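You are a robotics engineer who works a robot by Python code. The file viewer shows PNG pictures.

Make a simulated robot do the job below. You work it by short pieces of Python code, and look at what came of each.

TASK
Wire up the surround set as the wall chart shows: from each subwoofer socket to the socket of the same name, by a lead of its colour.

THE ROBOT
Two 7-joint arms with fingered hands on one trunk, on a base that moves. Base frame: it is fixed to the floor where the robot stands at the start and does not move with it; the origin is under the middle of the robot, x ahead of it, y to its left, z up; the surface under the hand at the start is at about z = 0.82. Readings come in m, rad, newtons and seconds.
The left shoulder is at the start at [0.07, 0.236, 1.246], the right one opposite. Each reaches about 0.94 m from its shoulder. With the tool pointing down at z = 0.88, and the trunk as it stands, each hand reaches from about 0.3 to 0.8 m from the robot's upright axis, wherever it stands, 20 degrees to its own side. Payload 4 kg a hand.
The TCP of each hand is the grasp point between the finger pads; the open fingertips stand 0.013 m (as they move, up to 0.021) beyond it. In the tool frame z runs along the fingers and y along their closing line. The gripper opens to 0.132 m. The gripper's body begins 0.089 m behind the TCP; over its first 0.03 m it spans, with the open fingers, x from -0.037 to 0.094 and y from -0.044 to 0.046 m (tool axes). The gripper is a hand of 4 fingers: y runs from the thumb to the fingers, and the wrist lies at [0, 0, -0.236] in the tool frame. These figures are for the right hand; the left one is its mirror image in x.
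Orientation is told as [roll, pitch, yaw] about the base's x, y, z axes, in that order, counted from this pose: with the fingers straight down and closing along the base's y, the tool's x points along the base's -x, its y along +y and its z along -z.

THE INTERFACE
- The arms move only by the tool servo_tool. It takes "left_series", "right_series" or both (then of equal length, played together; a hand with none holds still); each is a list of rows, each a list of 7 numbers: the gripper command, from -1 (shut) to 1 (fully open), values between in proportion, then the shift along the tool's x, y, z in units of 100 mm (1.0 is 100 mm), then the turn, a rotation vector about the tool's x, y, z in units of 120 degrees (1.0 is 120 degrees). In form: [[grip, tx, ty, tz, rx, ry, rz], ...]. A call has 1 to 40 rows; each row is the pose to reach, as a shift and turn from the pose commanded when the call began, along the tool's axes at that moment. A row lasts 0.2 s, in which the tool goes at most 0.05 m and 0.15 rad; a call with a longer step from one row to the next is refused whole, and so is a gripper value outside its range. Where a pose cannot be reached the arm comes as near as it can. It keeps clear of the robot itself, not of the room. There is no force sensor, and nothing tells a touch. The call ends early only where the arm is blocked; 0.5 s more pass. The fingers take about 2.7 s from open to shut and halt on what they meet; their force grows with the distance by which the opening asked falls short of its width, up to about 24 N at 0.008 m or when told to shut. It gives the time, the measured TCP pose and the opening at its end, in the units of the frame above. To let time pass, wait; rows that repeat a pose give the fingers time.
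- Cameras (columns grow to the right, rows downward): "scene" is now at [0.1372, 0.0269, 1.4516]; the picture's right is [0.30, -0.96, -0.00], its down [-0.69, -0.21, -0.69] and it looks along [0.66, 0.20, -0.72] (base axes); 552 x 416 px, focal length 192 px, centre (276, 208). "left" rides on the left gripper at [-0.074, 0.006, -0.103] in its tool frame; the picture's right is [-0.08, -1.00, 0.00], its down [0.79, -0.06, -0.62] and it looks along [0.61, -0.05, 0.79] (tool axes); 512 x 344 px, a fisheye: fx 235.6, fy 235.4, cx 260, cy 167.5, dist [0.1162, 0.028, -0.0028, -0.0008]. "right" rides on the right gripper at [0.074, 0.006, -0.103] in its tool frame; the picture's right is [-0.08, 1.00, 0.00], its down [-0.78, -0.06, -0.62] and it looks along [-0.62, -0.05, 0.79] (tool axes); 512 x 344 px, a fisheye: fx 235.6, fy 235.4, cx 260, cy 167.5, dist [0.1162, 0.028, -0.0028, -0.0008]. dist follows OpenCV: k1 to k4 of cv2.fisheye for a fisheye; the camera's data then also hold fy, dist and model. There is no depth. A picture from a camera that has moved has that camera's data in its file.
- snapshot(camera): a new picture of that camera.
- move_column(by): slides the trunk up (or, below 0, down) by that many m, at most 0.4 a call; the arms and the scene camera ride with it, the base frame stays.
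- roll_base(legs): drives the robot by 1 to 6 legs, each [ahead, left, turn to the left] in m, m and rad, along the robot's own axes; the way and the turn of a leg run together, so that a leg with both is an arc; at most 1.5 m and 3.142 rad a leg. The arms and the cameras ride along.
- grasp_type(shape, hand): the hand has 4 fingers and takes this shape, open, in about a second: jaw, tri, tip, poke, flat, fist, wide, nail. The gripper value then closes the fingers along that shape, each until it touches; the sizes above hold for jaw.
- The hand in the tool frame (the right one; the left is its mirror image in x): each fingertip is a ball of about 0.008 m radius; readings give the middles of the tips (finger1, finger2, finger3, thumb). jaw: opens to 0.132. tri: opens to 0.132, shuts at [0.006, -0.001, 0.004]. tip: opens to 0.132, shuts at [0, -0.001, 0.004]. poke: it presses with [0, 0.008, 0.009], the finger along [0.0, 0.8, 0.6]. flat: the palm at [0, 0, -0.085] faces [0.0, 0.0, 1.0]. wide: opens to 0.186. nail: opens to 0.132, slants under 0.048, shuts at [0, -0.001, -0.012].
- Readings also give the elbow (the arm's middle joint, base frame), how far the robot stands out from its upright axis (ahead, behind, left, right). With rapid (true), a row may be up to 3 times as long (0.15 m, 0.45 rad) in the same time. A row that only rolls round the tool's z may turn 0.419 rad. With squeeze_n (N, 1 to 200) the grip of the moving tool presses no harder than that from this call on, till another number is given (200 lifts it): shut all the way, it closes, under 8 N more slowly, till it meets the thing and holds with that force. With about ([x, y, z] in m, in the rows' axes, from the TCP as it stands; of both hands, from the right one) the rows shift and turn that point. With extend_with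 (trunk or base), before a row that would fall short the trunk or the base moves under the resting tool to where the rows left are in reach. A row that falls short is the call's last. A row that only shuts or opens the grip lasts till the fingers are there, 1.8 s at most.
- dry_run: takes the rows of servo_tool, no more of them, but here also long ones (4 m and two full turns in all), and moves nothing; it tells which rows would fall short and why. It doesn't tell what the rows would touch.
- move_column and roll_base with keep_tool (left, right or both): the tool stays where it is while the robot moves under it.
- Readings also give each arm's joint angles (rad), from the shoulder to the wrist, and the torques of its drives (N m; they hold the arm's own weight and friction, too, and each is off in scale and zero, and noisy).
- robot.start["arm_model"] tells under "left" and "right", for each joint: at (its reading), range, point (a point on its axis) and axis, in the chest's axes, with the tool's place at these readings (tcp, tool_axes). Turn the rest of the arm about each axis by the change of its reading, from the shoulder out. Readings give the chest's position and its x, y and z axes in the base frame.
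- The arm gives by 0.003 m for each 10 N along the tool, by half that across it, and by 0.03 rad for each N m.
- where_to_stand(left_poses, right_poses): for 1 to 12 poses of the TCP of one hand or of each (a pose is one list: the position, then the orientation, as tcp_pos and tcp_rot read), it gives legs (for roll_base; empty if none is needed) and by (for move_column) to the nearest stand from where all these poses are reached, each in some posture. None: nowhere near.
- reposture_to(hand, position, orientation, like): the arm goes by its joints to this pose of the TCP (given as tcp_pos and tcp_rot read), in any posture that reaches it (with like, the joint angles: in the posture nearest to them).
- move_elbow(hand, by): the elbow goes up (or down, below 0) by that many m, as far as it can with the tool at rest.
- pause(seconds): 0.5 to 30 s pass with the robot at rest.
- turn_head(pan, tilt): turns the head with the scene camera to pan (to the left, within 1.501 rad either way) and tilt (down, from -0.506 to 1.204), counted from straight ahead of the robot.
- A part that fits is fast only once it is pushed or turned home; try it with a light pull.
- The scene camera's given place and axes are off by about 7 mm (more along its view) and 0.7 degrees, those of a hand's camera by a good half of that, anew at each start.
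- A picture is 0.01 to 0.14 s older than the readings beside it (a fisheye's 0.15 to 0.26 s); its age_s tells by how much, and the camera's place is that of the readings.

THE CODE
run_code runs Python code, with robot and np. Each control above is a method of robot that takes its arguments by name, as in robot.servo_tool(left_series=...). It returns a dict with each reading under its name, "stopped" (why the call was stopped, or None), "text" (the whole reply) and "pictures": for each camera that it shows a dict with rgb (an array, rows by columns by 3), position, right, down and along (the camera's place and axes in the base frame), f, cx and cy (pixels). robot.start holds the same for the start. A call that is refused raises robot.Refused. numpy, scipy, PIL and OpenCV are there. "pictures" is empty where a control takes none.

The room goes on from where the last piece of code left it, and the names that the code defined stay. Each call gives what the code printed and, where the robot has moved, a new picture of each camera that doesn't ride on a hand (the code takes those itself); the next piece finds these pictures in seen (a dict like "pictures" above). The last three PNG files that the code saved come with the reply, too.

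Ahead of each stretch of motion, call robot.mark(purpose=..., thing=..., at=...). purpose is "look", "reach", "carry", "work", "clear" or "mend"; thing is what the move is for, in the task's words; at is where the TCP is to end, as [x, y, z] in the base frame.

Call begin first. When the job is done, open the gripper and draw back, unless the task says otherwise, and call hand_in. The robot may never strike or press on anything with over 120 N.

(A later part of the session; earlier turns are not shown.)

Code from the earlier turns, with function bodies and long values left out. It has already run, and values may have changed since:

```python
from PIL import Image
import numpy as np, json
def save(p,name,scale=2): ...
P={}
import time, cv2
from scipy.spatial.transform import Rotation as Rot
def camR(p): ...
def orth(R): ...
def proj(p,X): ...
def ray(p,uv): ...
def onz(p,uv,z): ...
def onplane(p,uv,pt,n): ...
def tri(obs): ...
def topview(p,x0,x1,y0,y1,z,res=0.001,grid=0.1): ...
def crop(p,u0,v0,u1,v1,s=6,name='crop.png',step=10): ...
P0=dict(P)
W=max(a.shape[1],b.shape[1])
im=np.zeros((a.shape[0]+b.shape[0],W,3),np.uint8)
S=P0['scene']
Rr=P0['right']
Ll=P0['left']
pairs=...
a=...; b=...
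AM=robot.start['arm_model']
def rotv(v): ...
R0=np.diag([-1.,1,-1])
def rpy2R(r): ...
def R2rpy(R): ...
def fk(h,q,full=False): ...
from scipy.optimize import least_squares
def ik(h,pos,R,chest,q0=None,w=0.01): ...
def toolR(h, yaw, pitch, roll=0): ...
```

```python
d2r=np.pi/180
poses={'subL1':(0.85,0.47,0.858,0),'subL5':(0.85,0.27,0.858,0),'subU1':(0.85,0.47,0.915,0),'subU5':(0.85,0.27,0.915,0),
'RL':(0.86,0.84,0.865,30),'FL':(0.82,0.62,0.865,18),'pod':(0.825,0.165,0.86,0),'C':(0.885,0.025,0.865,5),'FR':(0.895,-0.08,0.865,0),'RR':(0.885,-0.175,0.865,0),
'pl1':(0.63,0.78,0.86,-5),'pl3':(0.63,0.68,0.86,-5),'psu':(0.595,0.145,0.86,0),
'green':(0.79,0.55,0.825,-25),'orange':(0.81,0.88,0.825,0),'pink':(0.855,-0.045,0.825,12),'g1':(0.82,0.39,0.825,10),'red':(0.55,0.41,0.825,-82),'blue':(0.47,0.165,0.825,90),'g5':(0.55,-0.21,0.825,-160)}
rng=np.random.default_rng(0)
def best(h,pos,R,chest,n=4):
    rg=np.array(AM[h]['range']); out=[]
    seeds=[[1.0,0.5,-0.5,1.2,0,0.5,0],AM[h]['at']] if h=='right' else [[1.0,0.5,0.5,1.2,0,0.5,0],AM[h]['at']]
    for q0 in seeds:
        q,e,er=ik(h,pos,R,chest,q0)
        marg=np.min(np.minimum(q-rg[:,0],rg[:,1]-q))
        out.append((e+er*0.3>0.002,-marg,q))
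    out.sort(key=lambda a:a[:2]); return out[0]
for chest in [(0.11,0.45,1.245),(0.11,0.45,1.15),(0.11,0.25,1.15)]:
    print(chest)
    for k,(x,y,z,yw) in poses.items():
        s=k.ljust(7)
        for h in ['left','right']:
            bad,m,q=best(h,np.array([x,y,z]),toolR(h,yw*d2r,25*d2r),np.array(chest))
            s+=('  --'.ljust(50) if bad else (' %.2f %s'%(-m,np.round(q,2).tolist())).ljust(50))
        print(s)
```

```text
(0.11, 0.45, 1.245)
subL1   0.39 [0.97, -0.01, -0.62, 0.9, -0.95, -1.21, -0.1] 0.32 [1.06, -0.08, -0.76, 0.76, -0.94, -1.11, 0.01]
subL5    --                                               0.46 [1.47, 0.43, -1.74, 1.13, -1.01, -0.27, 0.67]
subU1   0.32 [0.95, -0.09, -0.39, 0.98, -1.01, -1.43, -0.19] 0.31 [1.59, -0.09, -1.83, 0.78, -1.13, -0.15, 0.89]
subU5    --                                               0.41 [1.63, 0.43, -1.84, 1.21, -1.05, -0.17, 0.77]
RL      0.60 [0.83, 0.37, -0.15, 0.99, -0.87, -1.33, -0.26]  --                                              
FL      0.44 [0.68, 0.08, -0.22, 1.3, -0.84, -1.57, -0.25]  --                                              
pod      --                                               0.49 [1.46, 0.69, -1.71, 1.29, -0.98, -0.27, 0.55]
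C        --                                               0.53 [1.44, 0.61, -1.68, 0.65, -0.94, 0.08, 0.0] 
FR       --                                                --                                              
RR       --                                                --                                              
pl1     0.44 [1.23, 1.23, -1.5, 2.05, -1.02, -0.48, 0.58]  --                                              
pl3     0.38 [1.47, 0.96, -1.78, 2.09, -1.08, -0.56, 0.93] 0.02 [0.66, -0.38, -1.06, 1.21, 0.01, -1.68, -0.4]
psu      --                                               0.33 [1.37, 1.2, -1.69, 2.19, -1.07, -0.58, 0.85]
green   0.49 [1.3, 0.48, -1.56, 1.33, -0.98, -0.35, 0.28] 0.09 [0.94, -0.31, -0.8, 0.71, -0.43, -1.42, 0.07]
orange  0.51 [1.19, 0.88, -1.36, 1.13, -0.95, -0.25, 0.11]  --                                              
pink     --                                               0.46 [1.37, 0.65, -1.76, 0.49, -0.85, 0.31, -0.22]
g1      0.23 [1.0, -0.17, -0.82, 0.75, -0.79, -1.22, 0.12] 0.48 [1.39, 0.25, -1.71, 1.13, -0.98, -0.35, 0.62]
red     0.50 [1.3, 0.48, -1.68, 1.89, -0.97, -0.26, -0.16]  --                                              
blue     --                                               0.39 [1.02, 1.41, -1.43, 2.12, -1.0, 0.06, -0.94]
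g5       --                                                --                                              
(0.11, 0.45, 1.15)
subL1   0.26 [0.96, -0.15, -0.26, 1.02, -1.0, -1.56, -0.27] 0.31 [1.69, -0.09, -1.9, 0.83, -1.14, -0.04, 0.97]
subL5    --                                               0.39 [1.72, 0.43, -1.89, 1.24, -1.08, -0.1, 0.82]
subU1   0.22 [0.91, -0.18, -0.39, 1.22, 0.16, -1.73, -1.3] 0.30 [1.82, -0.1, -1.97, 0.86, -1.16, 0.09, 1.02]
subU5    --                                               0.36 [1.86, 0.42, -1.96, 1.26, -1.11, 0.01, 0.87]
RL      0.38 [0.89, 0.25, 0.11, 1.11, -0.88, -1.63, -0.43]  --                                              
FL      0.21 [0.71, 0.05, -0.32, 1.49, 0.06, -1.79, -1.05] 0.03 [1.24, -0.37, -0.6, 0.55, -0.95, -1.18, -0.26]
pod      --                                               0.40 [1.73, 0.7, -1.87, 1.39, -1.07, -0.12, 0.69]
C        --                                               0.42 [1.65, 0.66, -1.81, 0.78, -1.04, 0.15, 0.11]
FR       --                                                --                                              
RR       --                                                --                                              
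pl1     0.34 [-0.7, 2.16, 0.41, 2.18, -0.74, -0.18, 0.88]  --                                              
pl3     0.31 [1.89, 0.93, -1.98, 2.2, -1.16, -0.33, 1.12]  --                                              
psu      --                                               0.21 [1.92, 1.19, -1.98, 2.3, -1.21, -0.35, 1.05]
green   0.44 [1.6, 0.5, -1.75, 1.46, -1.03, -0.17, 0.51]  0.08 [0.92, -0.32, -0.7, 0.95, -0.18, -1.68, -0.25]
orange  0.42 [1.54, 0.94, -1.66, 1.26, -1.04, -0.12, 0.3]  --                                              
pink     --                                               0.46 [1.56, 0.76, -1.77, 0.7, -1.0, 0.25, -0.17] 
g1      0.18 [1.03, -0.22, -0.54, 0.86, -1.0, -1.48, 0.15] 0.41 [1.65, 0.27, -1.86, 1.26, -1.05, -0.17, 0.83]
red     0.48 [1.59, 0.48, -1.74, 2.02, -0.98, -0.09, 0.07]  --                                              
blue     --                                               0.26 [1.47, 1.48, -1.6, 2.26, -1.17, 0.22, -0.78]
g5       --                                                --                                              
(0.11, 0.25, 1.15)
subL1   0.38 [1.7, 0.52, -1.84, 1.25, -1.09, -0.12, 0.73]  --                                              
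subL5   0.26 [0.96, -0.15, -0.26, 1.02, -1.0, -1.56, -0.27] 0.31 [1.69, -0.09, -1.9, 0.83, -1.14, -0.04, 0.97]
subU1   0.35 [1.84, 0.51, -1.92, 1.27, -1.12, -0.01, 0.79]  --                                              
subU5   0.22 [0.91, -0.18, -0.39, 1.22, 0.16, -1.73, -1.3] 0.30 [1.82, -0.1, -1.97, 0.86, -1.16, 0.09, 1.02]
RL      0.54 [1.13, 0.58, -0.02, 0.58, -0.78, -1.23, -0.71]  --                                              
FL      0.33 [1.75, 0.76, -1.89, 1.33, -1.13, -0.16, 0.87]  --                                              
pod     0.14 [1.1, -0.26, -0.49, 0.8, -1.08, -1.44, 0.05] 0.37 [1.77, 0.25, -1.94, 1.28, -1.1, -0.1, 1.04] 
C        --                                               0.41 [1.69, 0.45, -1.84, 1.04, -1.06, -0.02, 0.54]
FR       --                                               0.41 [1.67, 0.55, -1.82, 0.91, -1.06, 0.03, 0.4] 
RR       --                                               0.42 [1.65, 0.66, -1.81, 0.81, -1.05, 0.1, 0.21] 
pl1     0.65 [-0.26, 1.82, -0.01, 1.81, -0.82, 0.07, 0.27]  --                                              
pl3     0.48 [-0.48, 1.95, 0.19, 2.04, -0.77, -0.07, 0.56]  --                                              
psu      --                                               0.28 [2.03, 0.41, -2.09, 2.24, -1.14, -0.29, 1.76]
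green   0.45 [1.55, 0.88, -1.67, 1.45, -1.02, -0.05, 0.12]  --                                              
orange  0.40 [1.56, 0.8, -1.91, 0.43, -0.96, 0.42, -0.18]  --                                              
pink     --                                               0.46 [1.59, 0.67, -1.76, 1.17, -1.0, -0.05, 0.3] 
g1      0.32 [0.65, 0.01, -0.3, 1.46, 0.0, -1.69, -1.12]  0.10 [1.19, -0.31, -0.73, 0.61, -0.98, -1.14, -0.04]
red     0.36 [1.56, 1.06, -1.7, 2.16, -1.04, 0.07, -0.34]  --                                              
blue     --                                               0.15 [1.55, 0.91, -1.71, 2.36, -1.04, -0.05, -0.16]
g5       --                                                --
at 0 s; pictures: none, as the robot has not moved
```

```python
LOG=[]
def rd(r):
    global ST
    ST=r; LOG.append({k:v for k,v in r.items() if k!='pictures'}); return r
def show(r,hs=('left','right')):
    print('t',r['time'],'stopped',r['stopped'],'base',r['robot x, y, heading'],'chest',r['chest position'])
    for h in hs:
        print(h,'pos',r[h+'_tcp_pos'],'rot',r[h+'_tcp_rot'],'open',r[h+'_opening'],'\n   q',r[h+'_joint angles'],'elbow',r[h+'_elbow'],'\n   tips',r[h+'_fingertips'],'\n   tq',r[h+'_joint torques'])
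robot.mark(purpose='reach',thing='pink lead',at=[0.855,0.0,0.83])
r=rd(robot.grasp_type(shape='tip',hand='left'))
r=rd(robot.grasp_type(shape='tip',hand='right'))
show(r)
r=rd(robot.roll_base(legs=[[0.10,0.0,0.0]]))
show(r); print(r['text'][:300]); print(r['stands out'], r['pictures'].keys())
PICS=[]
def snap(c):
    r=robot.snapshot(camera=c); p=dict(r['pictures'][c]); p['cam']=c; p['st']={k:v for k,v in r.items() if k not in('pictures','text')}; p['id']=len(PICS); PICS.append(p); return p
for c in ['scene','left','right']:
    p=dict(P0[c]); p['cam']=c; p['st']={k:v for k,v in robot.start.items() if k not in('pictures','text')}; p['id']=len(PICS); PICS.append(p)
for c in ['scene','left','right']:
    p=snap(c); save(p,c+'.png',3 if c=='scene' else 2); print(c,p['id'],p['st'].keys())
```

```text
t 1.8 stopped None base [-0.0002, 0.0028, 0.0] chest [0.0044, 0.0007, 1.2454]
left pos [0.5017, 0.3851, 1.2104] rot [-0.004, 0.002, 0.0] open 0.1317 
   q [-0.342, 2.555, 0.407, 1.63, -1.332, 0.89, -2.581] elbow [0.197, 0.4184, 1.5166] 
   tips [[-0.0234, 0.1023, -0.0126], [-0.0001, 0.0742, 0.0052], [0.0231, 0.1016, -0.012], [0.0001, -0.0755, 0.0041]] 
   tq [19.39, 6.13, 5.87, -7.18, 0.18, -0.03, -0.09]
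right pos [0.5482, -0.1157, 1.2144] rot [-0.001, 0.001, 0.0] open 0.1319 
   q [2.445, 0.239, -2.122, 1.424, -1.463, 0.867, 0.988] elbow [0.3037, -0.2906, 1.4943] 
   tips [[0.0225, 0.0984, -0.0088], [0.0003, 0.074, 0.0053], [-0.0225, 0.0992, -0.0087], [0.0, -0.0762, 0.0035]] 
   tq [17.96, 0.07, 6.8, -4.44, -0.24, 0.4, 0.24]
t 3.7 stopped None base [0.0985, 0.0017, -0.003] chest [0.1035, 0.0015, 1.2451]
left pos [0.5997, 0.3855, 1.2095] rot [-0.004, 0.002, 0.002] open 0.1317 
   q [-0.34, 2.555, 0.405, 1.63, -1.332, 0.89, -2.581] elbow [0.2902, 0.4165, 1.5143] 
   tips [[-0.0234, 0.1023, -0.0126], [-0.0001, 0.0742, 0.0052], [0.0231, 0.1016, -0.012], [0.0001, -0.0755, 0.0041]] 
   tq [19.7, 5.93, 6.05, -7.13, 0.13, -0.06, -0.08]
right pos [0.6467, -0.1156, 1.214] rot [-0.001, 0.003, 0.002] open 0.1318 
   q [2.445, 0.241, -2.119, 1.428, -1.463, 0.866, 0.991] elbow [0.4027, -0.2952, 1.5008] 
   tips [[0.0225, 0.0984, -0.0088], [0.0003, 0.074, 0.0053], [-0.0225, 0.0992, -0.0087], [0.0, -0.0762, 0.0035]] 
   tq [18.38, 0.13, 7.11, -4.33, -0.29, 0.31, 0.27]
time: 3.7
left_tcp_pos: [0.5997, 0.3855, 1.2095]
left_tcp_rot: [-0.004, 0.002, 0.002]
left_opening: 0.1317
left_shape: tip
left_fingertips: [[-0.0234, 0.1023, -0.0126], [-0.0001, 0.0742, 0.0052], [0.0231, 0.1016, -0.012], [0.0001, -0.0755, 0.0041]]
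left_joint angles: [-0.34, 2.555, 0.405, 1.63, -1.3
[0.603, 0.288, 0.5, 0.372] dict_keys([])
scene 3 dict_keys(['stopped', 'taken'])
left 4 dict_keys(['stopped', 'taken'])
right 5 dict_keys(['stopped', 'taken'])
at 4 s; pictures: scene, scene.png, left.png, right.png
```

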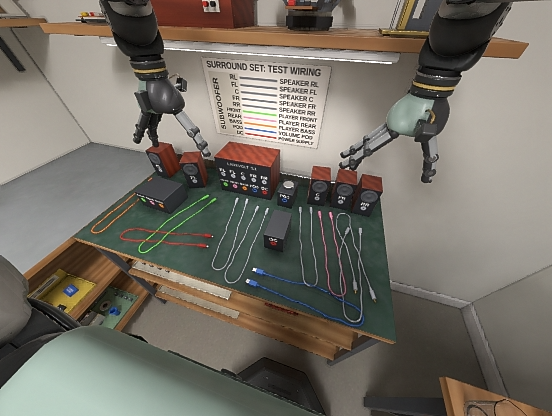

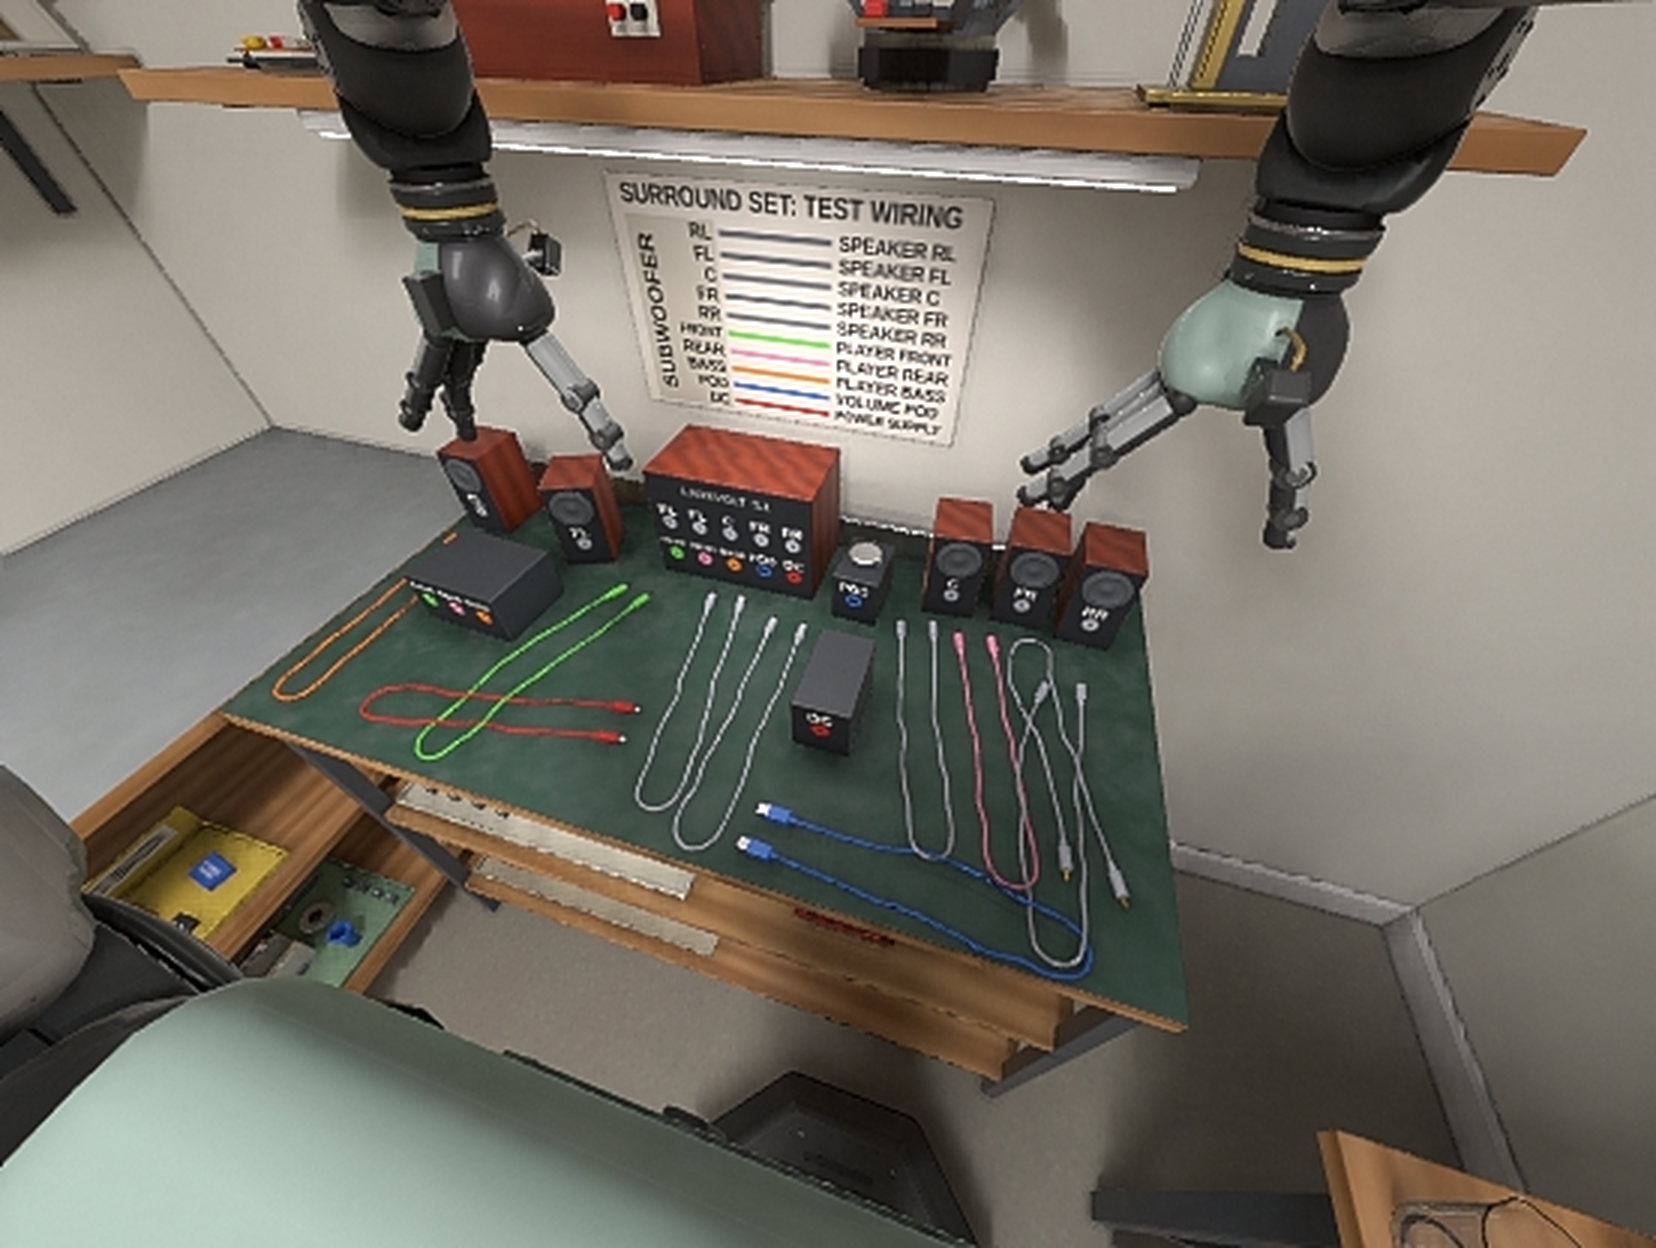

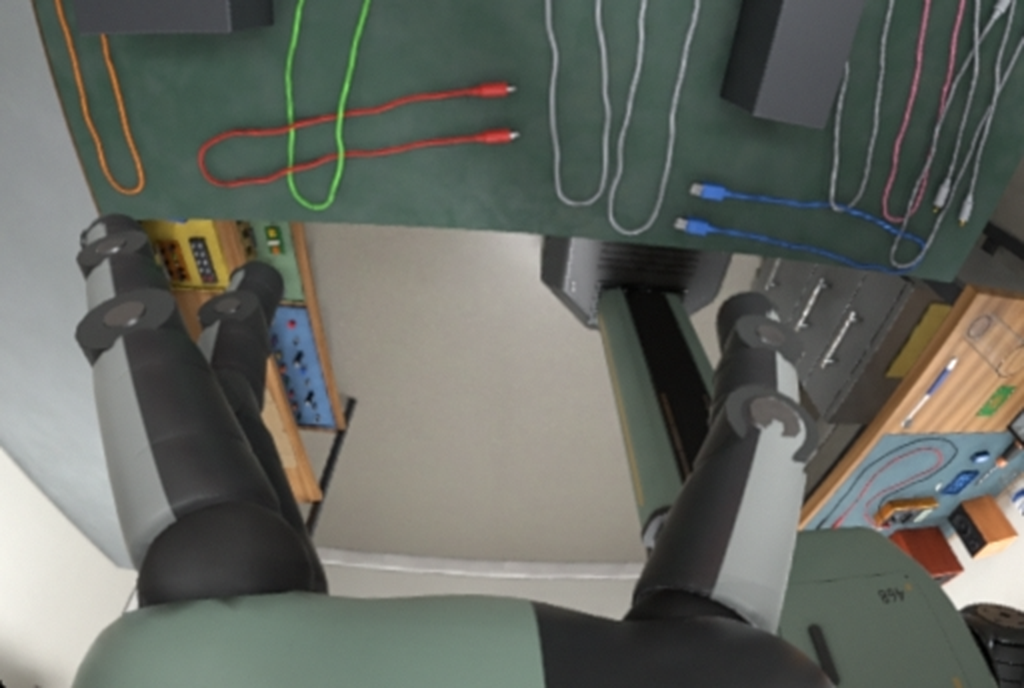

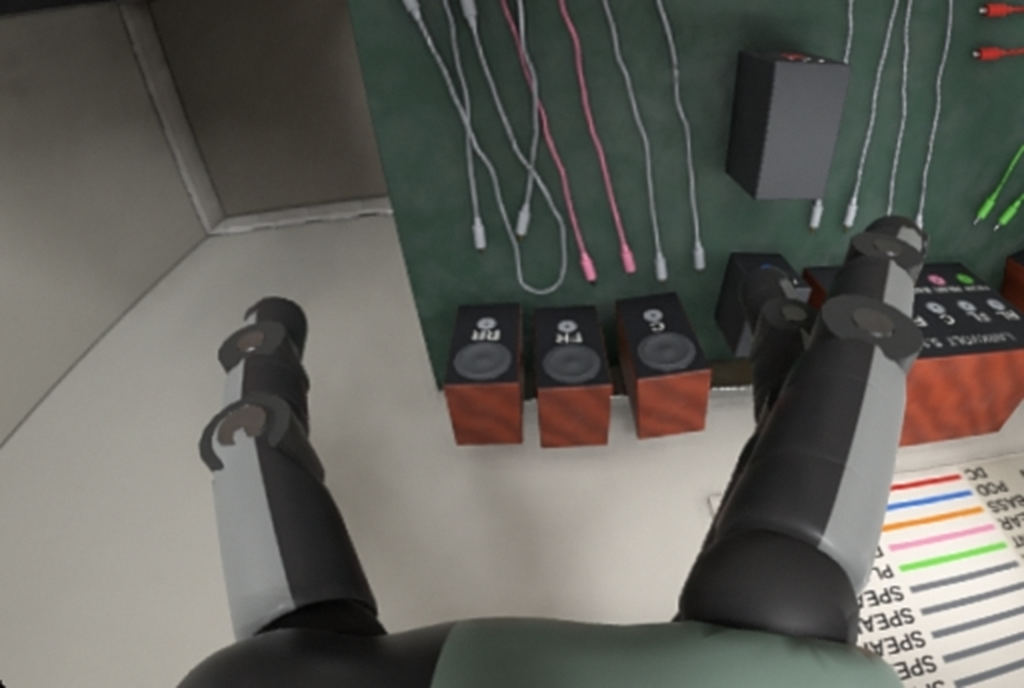

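```python
def snap(c):
    r=robot.snapshot(camera=c); p=dict(r['pictures'][c]); p['cam']=c; p['st']={k:v for k,v in ST.items() if k not in('pictures','text')}; p['id']=len(PICS); PICS.append(p); return p
for i in (3,4,5): PICS[i]['st']={k:v for k,v in ST.items() if k not in('pictures','text')}
def pose(h,st=None):
    st=st or ST; return np.array(st[h+'_tcp_pos']),rpy2R(st[h+'_tcp_rot'])
# viewer: hand pictures turned by 180 deg, ticks give the raw pixel numbers
def view(p,u0=0,v0=0,u1=None,v1=None,s=3,name='v.png',step=None,marks=(),lines=(),gain=1.0,gamma=1.0):
    H,W=p['rgb'].shape[:2]; u1=min(u1 or W,W); v1=min(v1 or H,H); u0=max(int(u0),0); v0=max(int(v0),0); u1=int(u1); v1=int(v1)
    flip=p['cam']!='scene'; step=step or (20 if s<5 else 10 if s<10 else 5)
    src=np.clip(255*gain*(p['rgb'][v0:v1,u0:u1]/255.)**gamma,0,255).astype(np.uint8)
    im=cv2.resize(src,None,fx=s,fy=s,interpolation=cv2.INTER_CUBIC)
    if flip: im=im[::-1,::-1]
    im=np.ascontiguousarray(im)
    def T(u,v):
        a=(u-u0+0.5)*s; b=(v-v0+0.5)*s
        return (int(round(im.shape[1]-a)),int(round(im.shape[0]-b))) if flip else (int(round(a)),int(round(b)))
    for u in range(int(np.ceil(u0/step))*step,u1,step):
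        c=T(u,0)[0]; cv2.line(im,(c,0),(c,6),(255,255,0),1); cv2.putText(im,str(u),(c-12,18),0,0.38,(255,255,0),1)
    for v in range(int(np.ceil(v0/step))*step,v1,step):
        r=T(0,v)[1]; cv2.line(im,(0,r),(6,r),(255,255,0),1); cv2.putText(im,str(v),(8,r+4),0,0.38,(255,255,0),1)
    for m in marks: cv2.drawMarker(im,T(*m),(0,255,255),cv2.MARKER_CROSS,9,1)
    for l in lines:
        for a,b in zip(l[:-1],l[1:]): cv2.line(im,T(*a),T(*b),(0,255,255),1,cv2.LINE_AA)
    if name: Image.fromarray(im).save(name)
    return im
from scipy.interpolate import CubicSpline, PchipInterpolator
from scipy.spatial.transform import RotationSpline
def g_of(w): return float(np.clip(2*w/0.132-1,-1,1))
GRIP={'left':1.0,'right':1.0}
def dense(h,wps,start=None):
    p0,Ra=start or pose(h)
    ps=[p0]+[np.array(w[0],float) for w in wps]; Rs=[Ra]+[w[1] for w in wps]
    L=[0]
    for i in range(1,len(ps)):
        L.append(L[-1]+max(np.linalg.norm(ps[i]-ps[i-1]),np.linalg.norm(Rot.from_matrix(Rs[i]@Rs[i-1].T).as_rotvec())/3,1e-5))
    L=np.array(L); s=np.linspace(0,L[-1],400)
    P=PchipInterpolator(L,np.array(ps))(s) if len(ps)>2 else p0+(ps[1]-p0)*(s/L[-1])[:,None]
    from scipy.spatial.transform import Slerp
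    RR=Slerp(L,Rot.from_matrix(np.array(Rs)))(np.clip(s,0,L[-1]))
    return P,RR,s,L
def plan(h,wps,v=0.04,w=0.13,n=None,start=None):
    P,RR,s,L=dense(h,wps,start)
    dp=np.linalg.norm(np.diff(P,axis=0),axis=1); dr=(RR[1:]*RR[:-1].inv()).magnitude()
    c=np.r_[0,np.cumsum(np.maximum(dp/v,dr/w))]; T=c[-1]
    nmin=max(1,int(np.ceil(T+1.5)) if T>1.0 else int(np.ceil(T*2+1e-6)))
    if n is None: return nmin
    t=np.arange(1,n+1)/n
    if n>=3:
        a=min(0.5,max(1.5/n,0)); a=min(a,0.5); vm=1/(1-a)
        u=np.where(t<a,vm*t*t/(2*a),np.where(t>1-a,1-vm*(1-t)**2/(2*a),vm*(t-a/2)))
    else: u=t
    si=np.interp(u*T,c+np.arange(len(c))*1e-12,s)
    from scipy.spatial.transform import Slerp
    Pi=np.stack([np.interp(si,s,P[:,k]) for k in range(3)],1); Pi[-1]=P[-1]
    Ri=Slerp(s,RR)(np.clip(si,0,s[-1])).as_matrix(); Ri[-1]=wps[-1][1]
    return Pi,Ri,si,L
def rows_for(h,wps,n,v,w):
    Pi,Ri,si,L=plan(h,wps,v,w,n); p0,Ra=pose(h); out=[]
    gs=[]; g=GRIP[h]
    for wp in wps:
        if len(wp)>2 and wp[2] is not None: g=wp[2]
        gs.append(g)
    for P_,R_,s_ in zip(Pi,Ri,si):
        k=min(int(np.searchsorted(L,s_-1e-9))-1,len(wps)-1); k=max(k,0)
        out.append([gs[k]]+list(Ra.T@(P_-p0)*10)+list(Rot.from_matrix(Ra.T@R_).as_rotvec()/(2*np.pi/3)))
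    return [[float(x) for x in r] for r in out]
def go(left=None,right=None,v=0.04,w=0.13,dry=False,nmin=1,**kw):
    W={h:x for h,x in (('left',left),('right',right)) if x}
    n=max([plan(h,x,v,w) for h,x in W.items()]+[nmin])
    ser={h+'_series':rows_for(h,x,n,v,w) for h,x in W.items()}
    if dry:
        r=robot.dry_run(**ser); print(n,'rows;',r['text'][:900]); return r
    r=rd(robot.servo_tool(**ser,**kw))
    for h,x in W.items():
        GRIP[h]=ser[h+'_series'][-1][0]; p,R_=pose(h)
        print(h,n,'rows; err mm',np.round((p-np.array(x[-1][0]))*1000,1),'rot mrad',np.round(Rot.from_matrix(R_@x[-1][1].T).as_rotvec()*1000,0),'open',r[h+'_opening'],'stopped',r['stopped'])
    return r
view(PICS[5],200,60,440,200,6,'c1.png')
Image.fromarray(topview(PICS[5],0.55,1.05,-0.3,0.55,0.824,0.0006,0.05)).save('top.png')
Image.fromarray(topview(PICS[4],0.4,0.8,-0.3,0.95,0.822,0.0008,0.05)).save('top2.png')
```

```text
at 4 s; pictures: c1.png, top.png, top2.png
```

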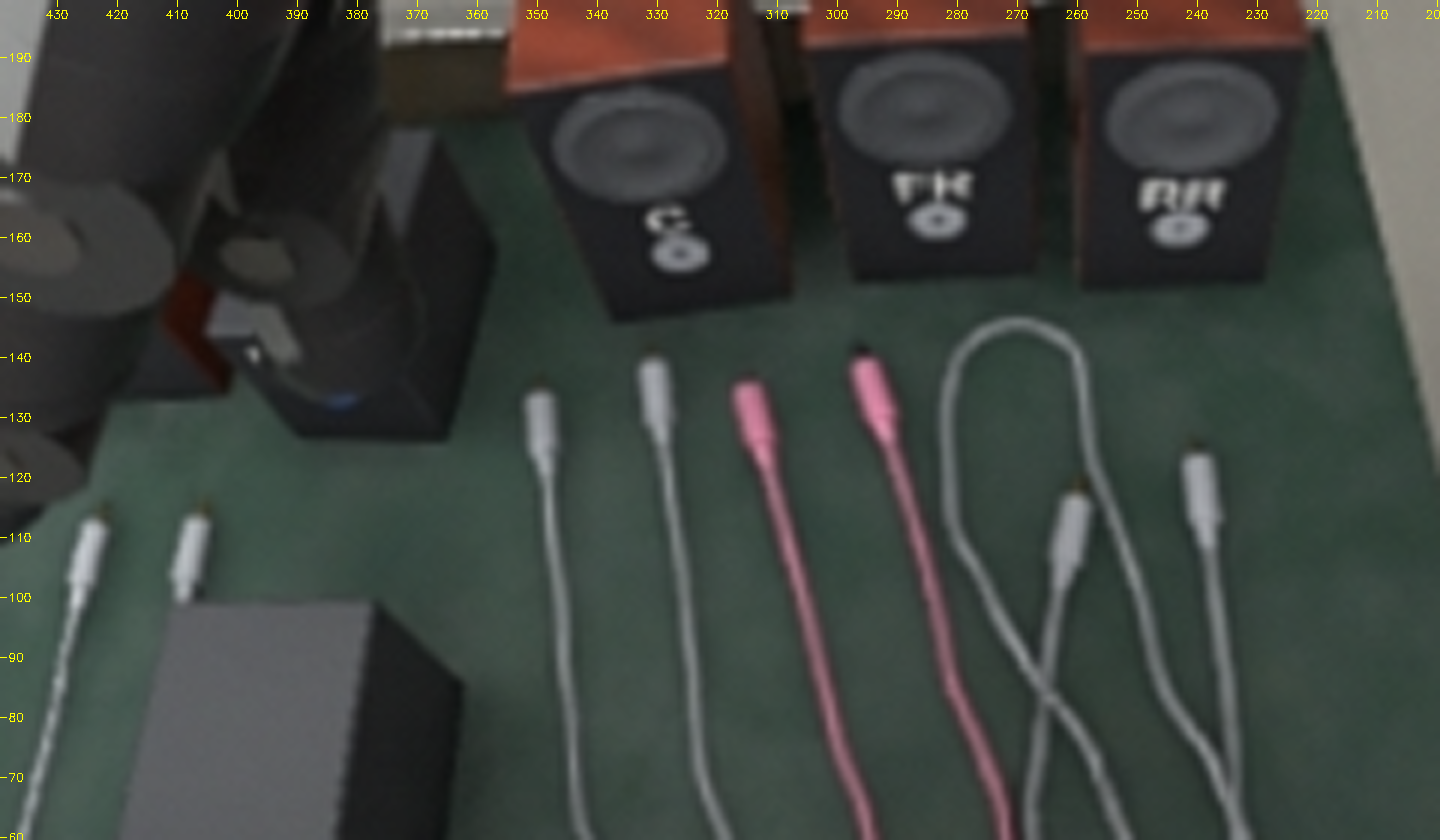

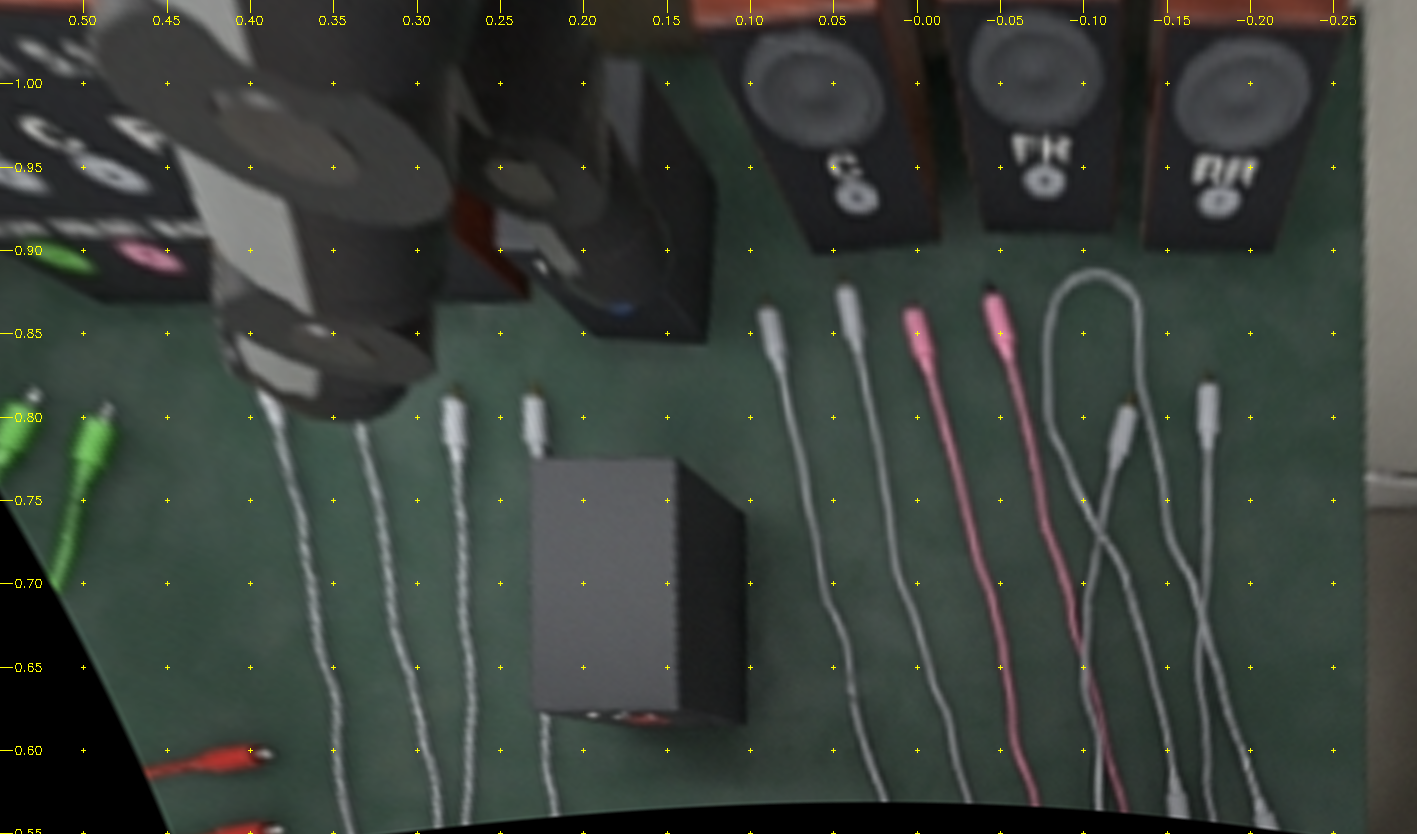

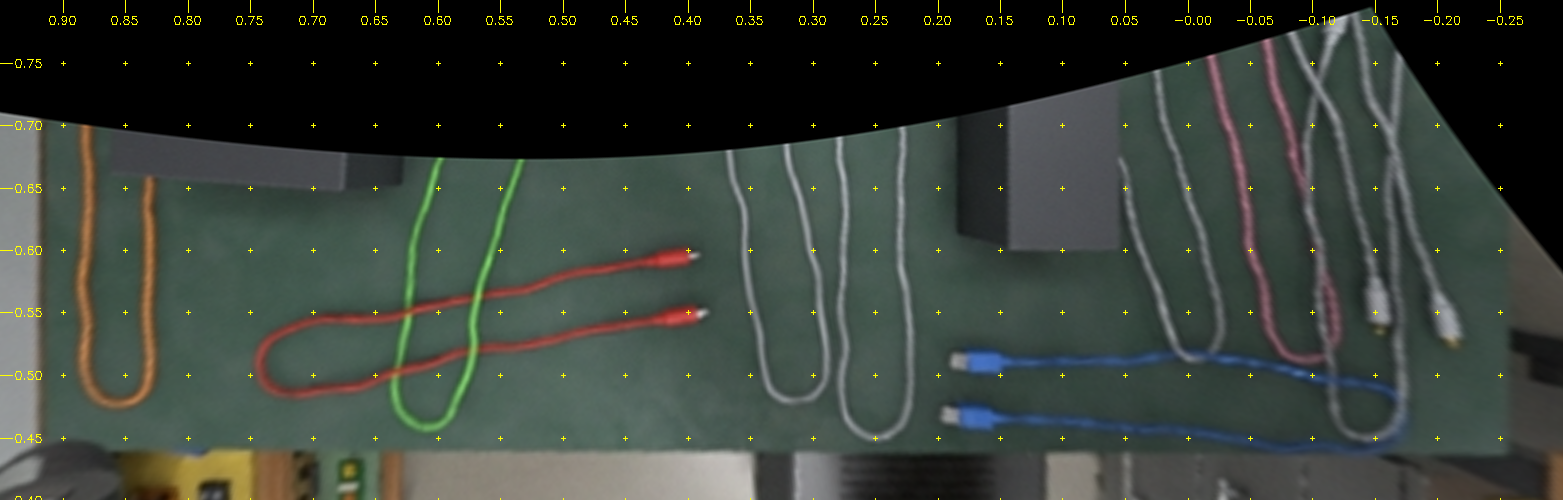

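```python
chest=np.array(ST['chest position'])
Rg=toolR('left',15*d2r,25*d2r)
for pos in [(0.72,0.16,1.0),(0.82,-0.005,0.89),(0.848,0,0.832)]:
    for q0 in ([0.9,0,-0.4,1.3,-0.9,-1.5,-0.2],[1.5,0.3,-1.7,1.3,-1.0,-0.3,0.8],[0.6,0,-0.2,1.4,0,-1.7,-1.0]):
        q,e,er=ik('left',np.array(pos),Rg,chest,q0); p,R_,pts,ax=fk('left',q,True)
        print(pos,q.round(2),round(e,4),round(er,3),'elbow',(pts[3]+chest).round(2))
r=go(left=[((0.72,0.16,1.0),Rg),((0.82,-0.005,0.89),Rg)],dry=True)
print(r.keys())
r=go(right=[((0.72,-0.24,1.02),toolR('right',15*d2r,25*d2r)),((0.857,-0.048,0.832),toolR('right',15*d2r,25*d2r))],dry=True)
```

```text
(0.72, 0.16, 1.0) [ 0.56  0.07 -0.32  1.88  0.01 -2.01 -1.03] 0.0062 0.021 elbow [0.38 0.25 0.97]
(0.72, 0.16, 1.0) [ 2.04  0.44 -2.11  1.79 -1.16 -0.09  1.57] 0.0 0.0 elbow [0.47 0.36 1.38]
(0.72, 0.16, 1.0) [ 0.56  0.07 -0.32  1.88  0.01 -2.01 -1.04] 0.0062 0.021 elbow [0.38 0.25 0.97]
(0.82, -0.005, 0.89) [ 0.96 -0.13 -0.54  0.94 -0.97 -1.48  0.16] 0.0002 0.001 elbow [0.47 0.18 1.07]
(0.82, -0.005, 0.89) [ 1.57 -0.11 -1.89  0.83 -1.19 -0.2   1.23] 0.0002 0.001 elbow [0.51 0.17 1.24]
(0.82, -0.005, 0.89) [ 0.94 -0.13 -0.53  0.96 -0.92 -1.5   0.11] 0.0002 0.001 elbow [0.46 0.18 1.07]
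(0.848, 0, 0.832) [ 1.04 -0.12 -0.76  0.68 -0.75 -1.2   0.07] 0.0002 0.001 elbow [0.48 0.17 1.09]
(0.848, 0, 0.832) [ 1.07 -0.12 -0.81  0.64 -0.82 -1.14  0.16] 0.0002 0.001 elbow [0.48 0.17 1.1 ]
(0.848, 0, 0.832) [ 1.01 -0.12 -0.72  0.71 -0.69 -1.24 -0.01] 0.0001 0.001 elbow [0.47 0.17 1.08]
30 rows; left hand would fall short: row 6, 7, 8, 9, 10, 11, 12, 13, 14, 15, 16, 17, 18, 19, 20, 21, 22, 23, 24, 25, 26, 27, 28, 29, 30 (row 6: joint 2, 7 at its end (1 is at the shoulder); short by 0.006 m and 0.14 rad; another posture of the arm reaches the last pose; with extend_with the robot looks for a place from which the rows are in reach)
left fingertips at the last pose, as now bent (base frame): [[0.821, -0.11, 0.891], [0.84, -0.075, 0.886], [0.861, -0.099, 0.911], [0.801, 0.07, 0.887]]
dict_keys(['stopped', 'text', 'left hand would fall short', 'left fingertips at the last pose, as now bent (base frame)', 'pictures'])
16 rows; every row is in reach
right fingertips at the last pose, as now bent (base frame): [[0.806, 0.041, 0.831], [0.838, 0.023, 0.828], [0.846, 0.052, 0.85], [0.877, -0.122, 0.829]]
at 4 s; pictures: scene
```

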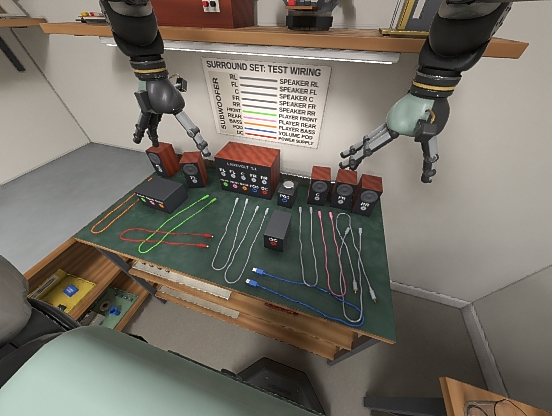

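```python
print(tri([(PICS[0],(498,38.5)),(PICS[3],(528.3,43))]), tri([(PICS[0],(74.5,22.8)),(PICS[3],(39.3,23))]))
qa=np.array(ST['left_joint angles'])
for tgt,q0 in (((0.74,0.15,0.98),[1.9,0.3,-1.9,1.5,-1.1,-0.2,1.3]),((0.76,0.15,0.95),[0.9,0.1,-0.5,1.4,-0.9,-1.5,0.1])):
    qb,e,er=ik('left',np.array(tgt),Rg,chest,q0); print(qb.round(2),e,er)
    for t in np.linspace(0,1,9):
        p,R_,pts,ax=fk('left',qa+(qb-qa)*t,True); print(round(t,2),(p+chest).round(2),'wrist',(pts[5]+chest).round(2),'elbow',(pts[3]+chest).round(2),'z',R_[:,2].round(2))
```

```text
(array([ 0.75443094, -0.24533682,  1.40994656]), [array([ 0.5, -0.7]), array([-0.7,  0.8])]) (array([0.75977491, 0.89315201, 1.41956424]), [array([-0.3, -0.6]), array([0.4, 0.7])])
[ 1.97  0.4  -2.09  1.69 -1.16 -0.11  1.53] 3.9654059014442527e-05 0.0004318969827834158
0.0 [0.6  0.39 1.21] wrist [0.6  0.39 1.45] elbow [0.29 0.42 1.52] z [ 0.01  0.   -1.  ]
0.12 [0.55 0.52 1.2 ] wrist [0.52 0.54 1.43] elbow [0.21 0.5  1.47] z [ 0.16 -0.08 -0.98]
0.25 [0.52 0.57 1.12] wrist [0.47 0.62 1.34] elbow [0.16 0.55 1.39] z [ 0.24 -0.21 -0.95]
0.38 [0.53 0.54 1.02] wrist [0.47 0.62 1.23] elbow [0.17 0.58 1.3 ] z [ 0.26 -0.36 -0.9 ]
0.5 [0.58 0.44 0.94] wrist [0.53 0.56 1.14] elbow [0.22 0.58 1.22] z [ 0.21 -0.48 -0.85]
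0.62 [0.63 0.32 0.91] wrist [0.6  0.44 1.11] elbow [0.31 0.55 1.19] z [ 0.13 -0.5  -0.86]
0.75 [0.66 0.21 0.91] wrist [0.64 0.31 1.13] elbow [0.4  0.5  1.21] z [ 0.09 -0.4  -0.91]
0.88 [0.69 0.15 0.93] wrist [0.65 0.2  1.16] elbow [0.46 0.43 1.27] z [ 0.18 -0.18 -0.97]
1.0 [0.74 0.15 0.98] wrist [0.64 0.12 1.19] elbow [0.48 0.35 1.36] z [ 0.41  0.11 -0.91]
[ 0.58  0.06 -0.36  1.7   0.05 -1.86 -1.03] 0.0003553394981492046 0.0012153808846310059
0.0 [0.6  0.39 1.21] wrist [0.6  0.39 1.45] elbow [0.29 0.42 1.52] z [ 0.01  0.   -1.  ]
0.12 [0.64 0.49 1.19] wrist [0.57 0.49 1.41] elbow [0.25 0.5  1.46] z [ 0.33 -0.02 -0.94]
0.25 [0.69 0.57 1.15] wrist [0.54 0.56 1.34] elbow [0.21 0.56 1.37] z [ 0.6   0.02 -0.8 ]
0.38 [0.72 0.61 1.11] wrist [0.54 0.59 1.25] elbow [0.2  0.58 1.27] z [ 0.77  0.12 -0.62]
0.5 [0.75 0.62 1.05] wrist [0.56 0.56 1.17] elbow [0.21 0.57 1.16] z [ 0.83  0.25 -0.5 ]
0.62 [0.78 0.58 0.99] wrist [0.59 0.49 1.1 ] elbow [0.24 0.53 1.07] z [ 0.79  0.37 -0.49]
0.75 [0.8  0.48 0.94] wrist [0.63 0.38 1.08] elbow [0.29 0.45 1.  ] z [ 0.69  0.41 -0.59]
0.88 [0.8  0.33 0.92] wrist [0.66 0.26 1.1 ] elbow [0.34 0.36 0.97] z [ 0.57  0.32 -0.76]
1.0 [0.76 0.15 0.95] wrist [0.66 0.12 1.16] elbow [0.39 0.25 0.97] z [ 0.41  0.11 -0.91]
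at 4 s; pictures: none, as the robot has not moved
```

```python
tgt=np.array((0.71,0.18,1.06)); qb,e,er=ik('left',tgt,Rg,chest,[2.1,0.4,-2.1,1.7,-1.16,-0.1,1.5]); print(qb.round(2),e,er)
print('min z',min((fk('left',qa+(qb-qa)*t)[0]+chest)[2] for t in np.linspace(0,1,30)))
robot.mark(purpose='reach',thing='pink lead',at=[0.848,0.0,0.832])
r=rd(robot.reposture_to(hand='left',position=tgt.tolist(),orientation=R2rpy(Rg).tolist(),like=qb.tolist()))
show(r)
pl=snap('left'); view(pl,s=2,name='left.png')
RgR=toolR('right',15*d2r,25*d2r)
go(left=[((0.80,0.03,0.945),Rg,g_of(0.034)),((0.825,-0.006,0.885),Rg)],right=[((0.72,-0.27,1.03),RgR,g_of(0.034))],dry=True)
```

```text
[ 2.21  0.48 -2.14  1.85 -1.18  0.04  1.56] 4.692788042220932e-05 0.00043366303915353364
min z 0.9771435494604466
t 10.3 stopped None base [0.0983, 0.0017, -0.001] chest [0.1035, 0.0013, 1.2449]
left pos [0.7097, 0.1801, 1.0611] rot [0.005, 0.439, -2.877] open 0.1317 
   q [2.232, 0.487, -2.152, 1.871, -1.166, 0.04, 1.573] elbow [0.4305, 0.377, 1.4278] 
   tips [[-0.0234, 0.1023, -0.0126], [-0.0001, 0.0742, 0.0052], [0.0231, 0.1016, -0.012], [0.0001, -0.0755, 0.0041]] 
   tq [25.02, 0.13, 7.61, -4.58, 0.19, -0.23, -0.1]
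right pos [0.6466, -0.1149, 1.2145] rot [-0.001, 0.001, 0.0] open 0.1318 
   q [2.445, 0.241, -2.119, 1.428, -1.463, 0.866, 0.991] elbow [0.4027, -0.2952, 1.5008] 
   tips [[0.0225, 0.0984, -0.0088], [0.0003, 0.074, 0.0053], [-0.0225, 0.0992, -0.0087], [0.0, -0.0762, 0.0035]] 
   tq [18.22, -0.18, 6.84, -4.59, -0.24, 0.4, 0.24]
9 rows; every row is in reach
left fingertips at the last pose, as now bent (base frame): [[0.826, -0.111, 0.883], [0.846, -0.076, 0.878], [0.866, -0.1, 0.903], [0.806, 0.068, 0.879]]
right fingertips at the last pose, as now bent (base frame): [[0.668, -0.182, 1.028], [0.701, -0.199, 1.025], [0.709, -0.171, 1.048], [0.739, -0.344, 1.026]]
at 10 s; pictures: scene, left.png
```

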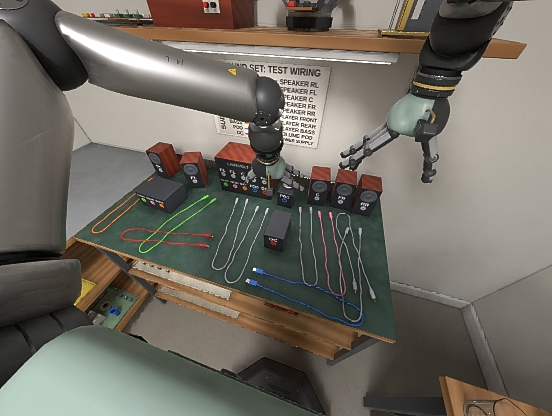

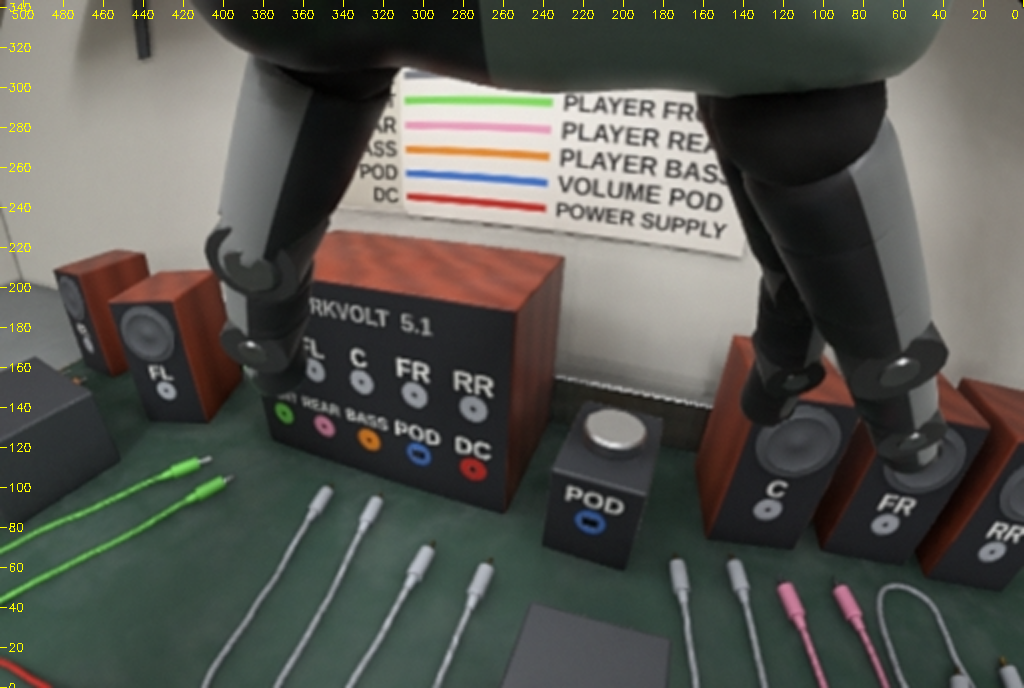

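```python
r=go(left=[((0.79,0.04,0.95),Rg,g_of(0.030)),((0.825,-0.006,0.880),Rg)],right=[((0.74,-0.27,1.01),RgR,g_of(0.030))],nmin=11)
show(r)
pl=snap('left'); view(pl,s=3,name='left.png'); pr=snap('right'); view(pr,s=3,name='right.png'); ps=snap('scene')
```

```text
left 11 rows; err mm [-0.2  1.3 -1.2] rot mrad [ 2.  2. -1.] open 0.0299 stopped None
right 11 rows; err mm [ 0.6 -1.8 -0.6] rot mrad [-0. -2.  6.] open 0.03 stopped None
t 13.7 stopped None base [0.0982, 0.0017, -0.001] chest [0.1035, -0.0017, 1.246]
left pos [0.8248, -0.0047, 0.8788] rot [-0.003, 0.435, -2.882] open 0.0299 
   q [1.663, -0.161, -2.164, 0.88, -1.052, 0.017, 1.395] elbow [0.5075, 0.1537, 1.2605] 
   tips [[-0.0234, 0.1023, -0.0126], [0.0006, 0.023, 0.0052], [0.0231, 0.1016, -0.012], [0.0004, -0.0261, 0.0044]] 
   tq [32.21, 1.02, 5.39, -4.58, 0.38, -0.34, -0.17]
right pos [0.7406, -0.2718, 1.0094] rot [-0.001, -0.438, 0.268] open 0.03 
   q [2.096, 0.853, -2.162, 1.792, -0.965, 0.021, 0.665] elbow [0.3923, -0.4806, 1.3544] 
   tips [[0.0234, 0.102, -0.0116], [0.0005, 0.0231, 0.0058], [-0.0226, 0.1018, -0.0114], [0.0002, -0.0249, 0.0043]] 
   tq [18.37, -6.02, 10.57, -1.18, 0.4, 0.17, 0.26]
at 14 s; pictures: scene, left.png, right.png
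```

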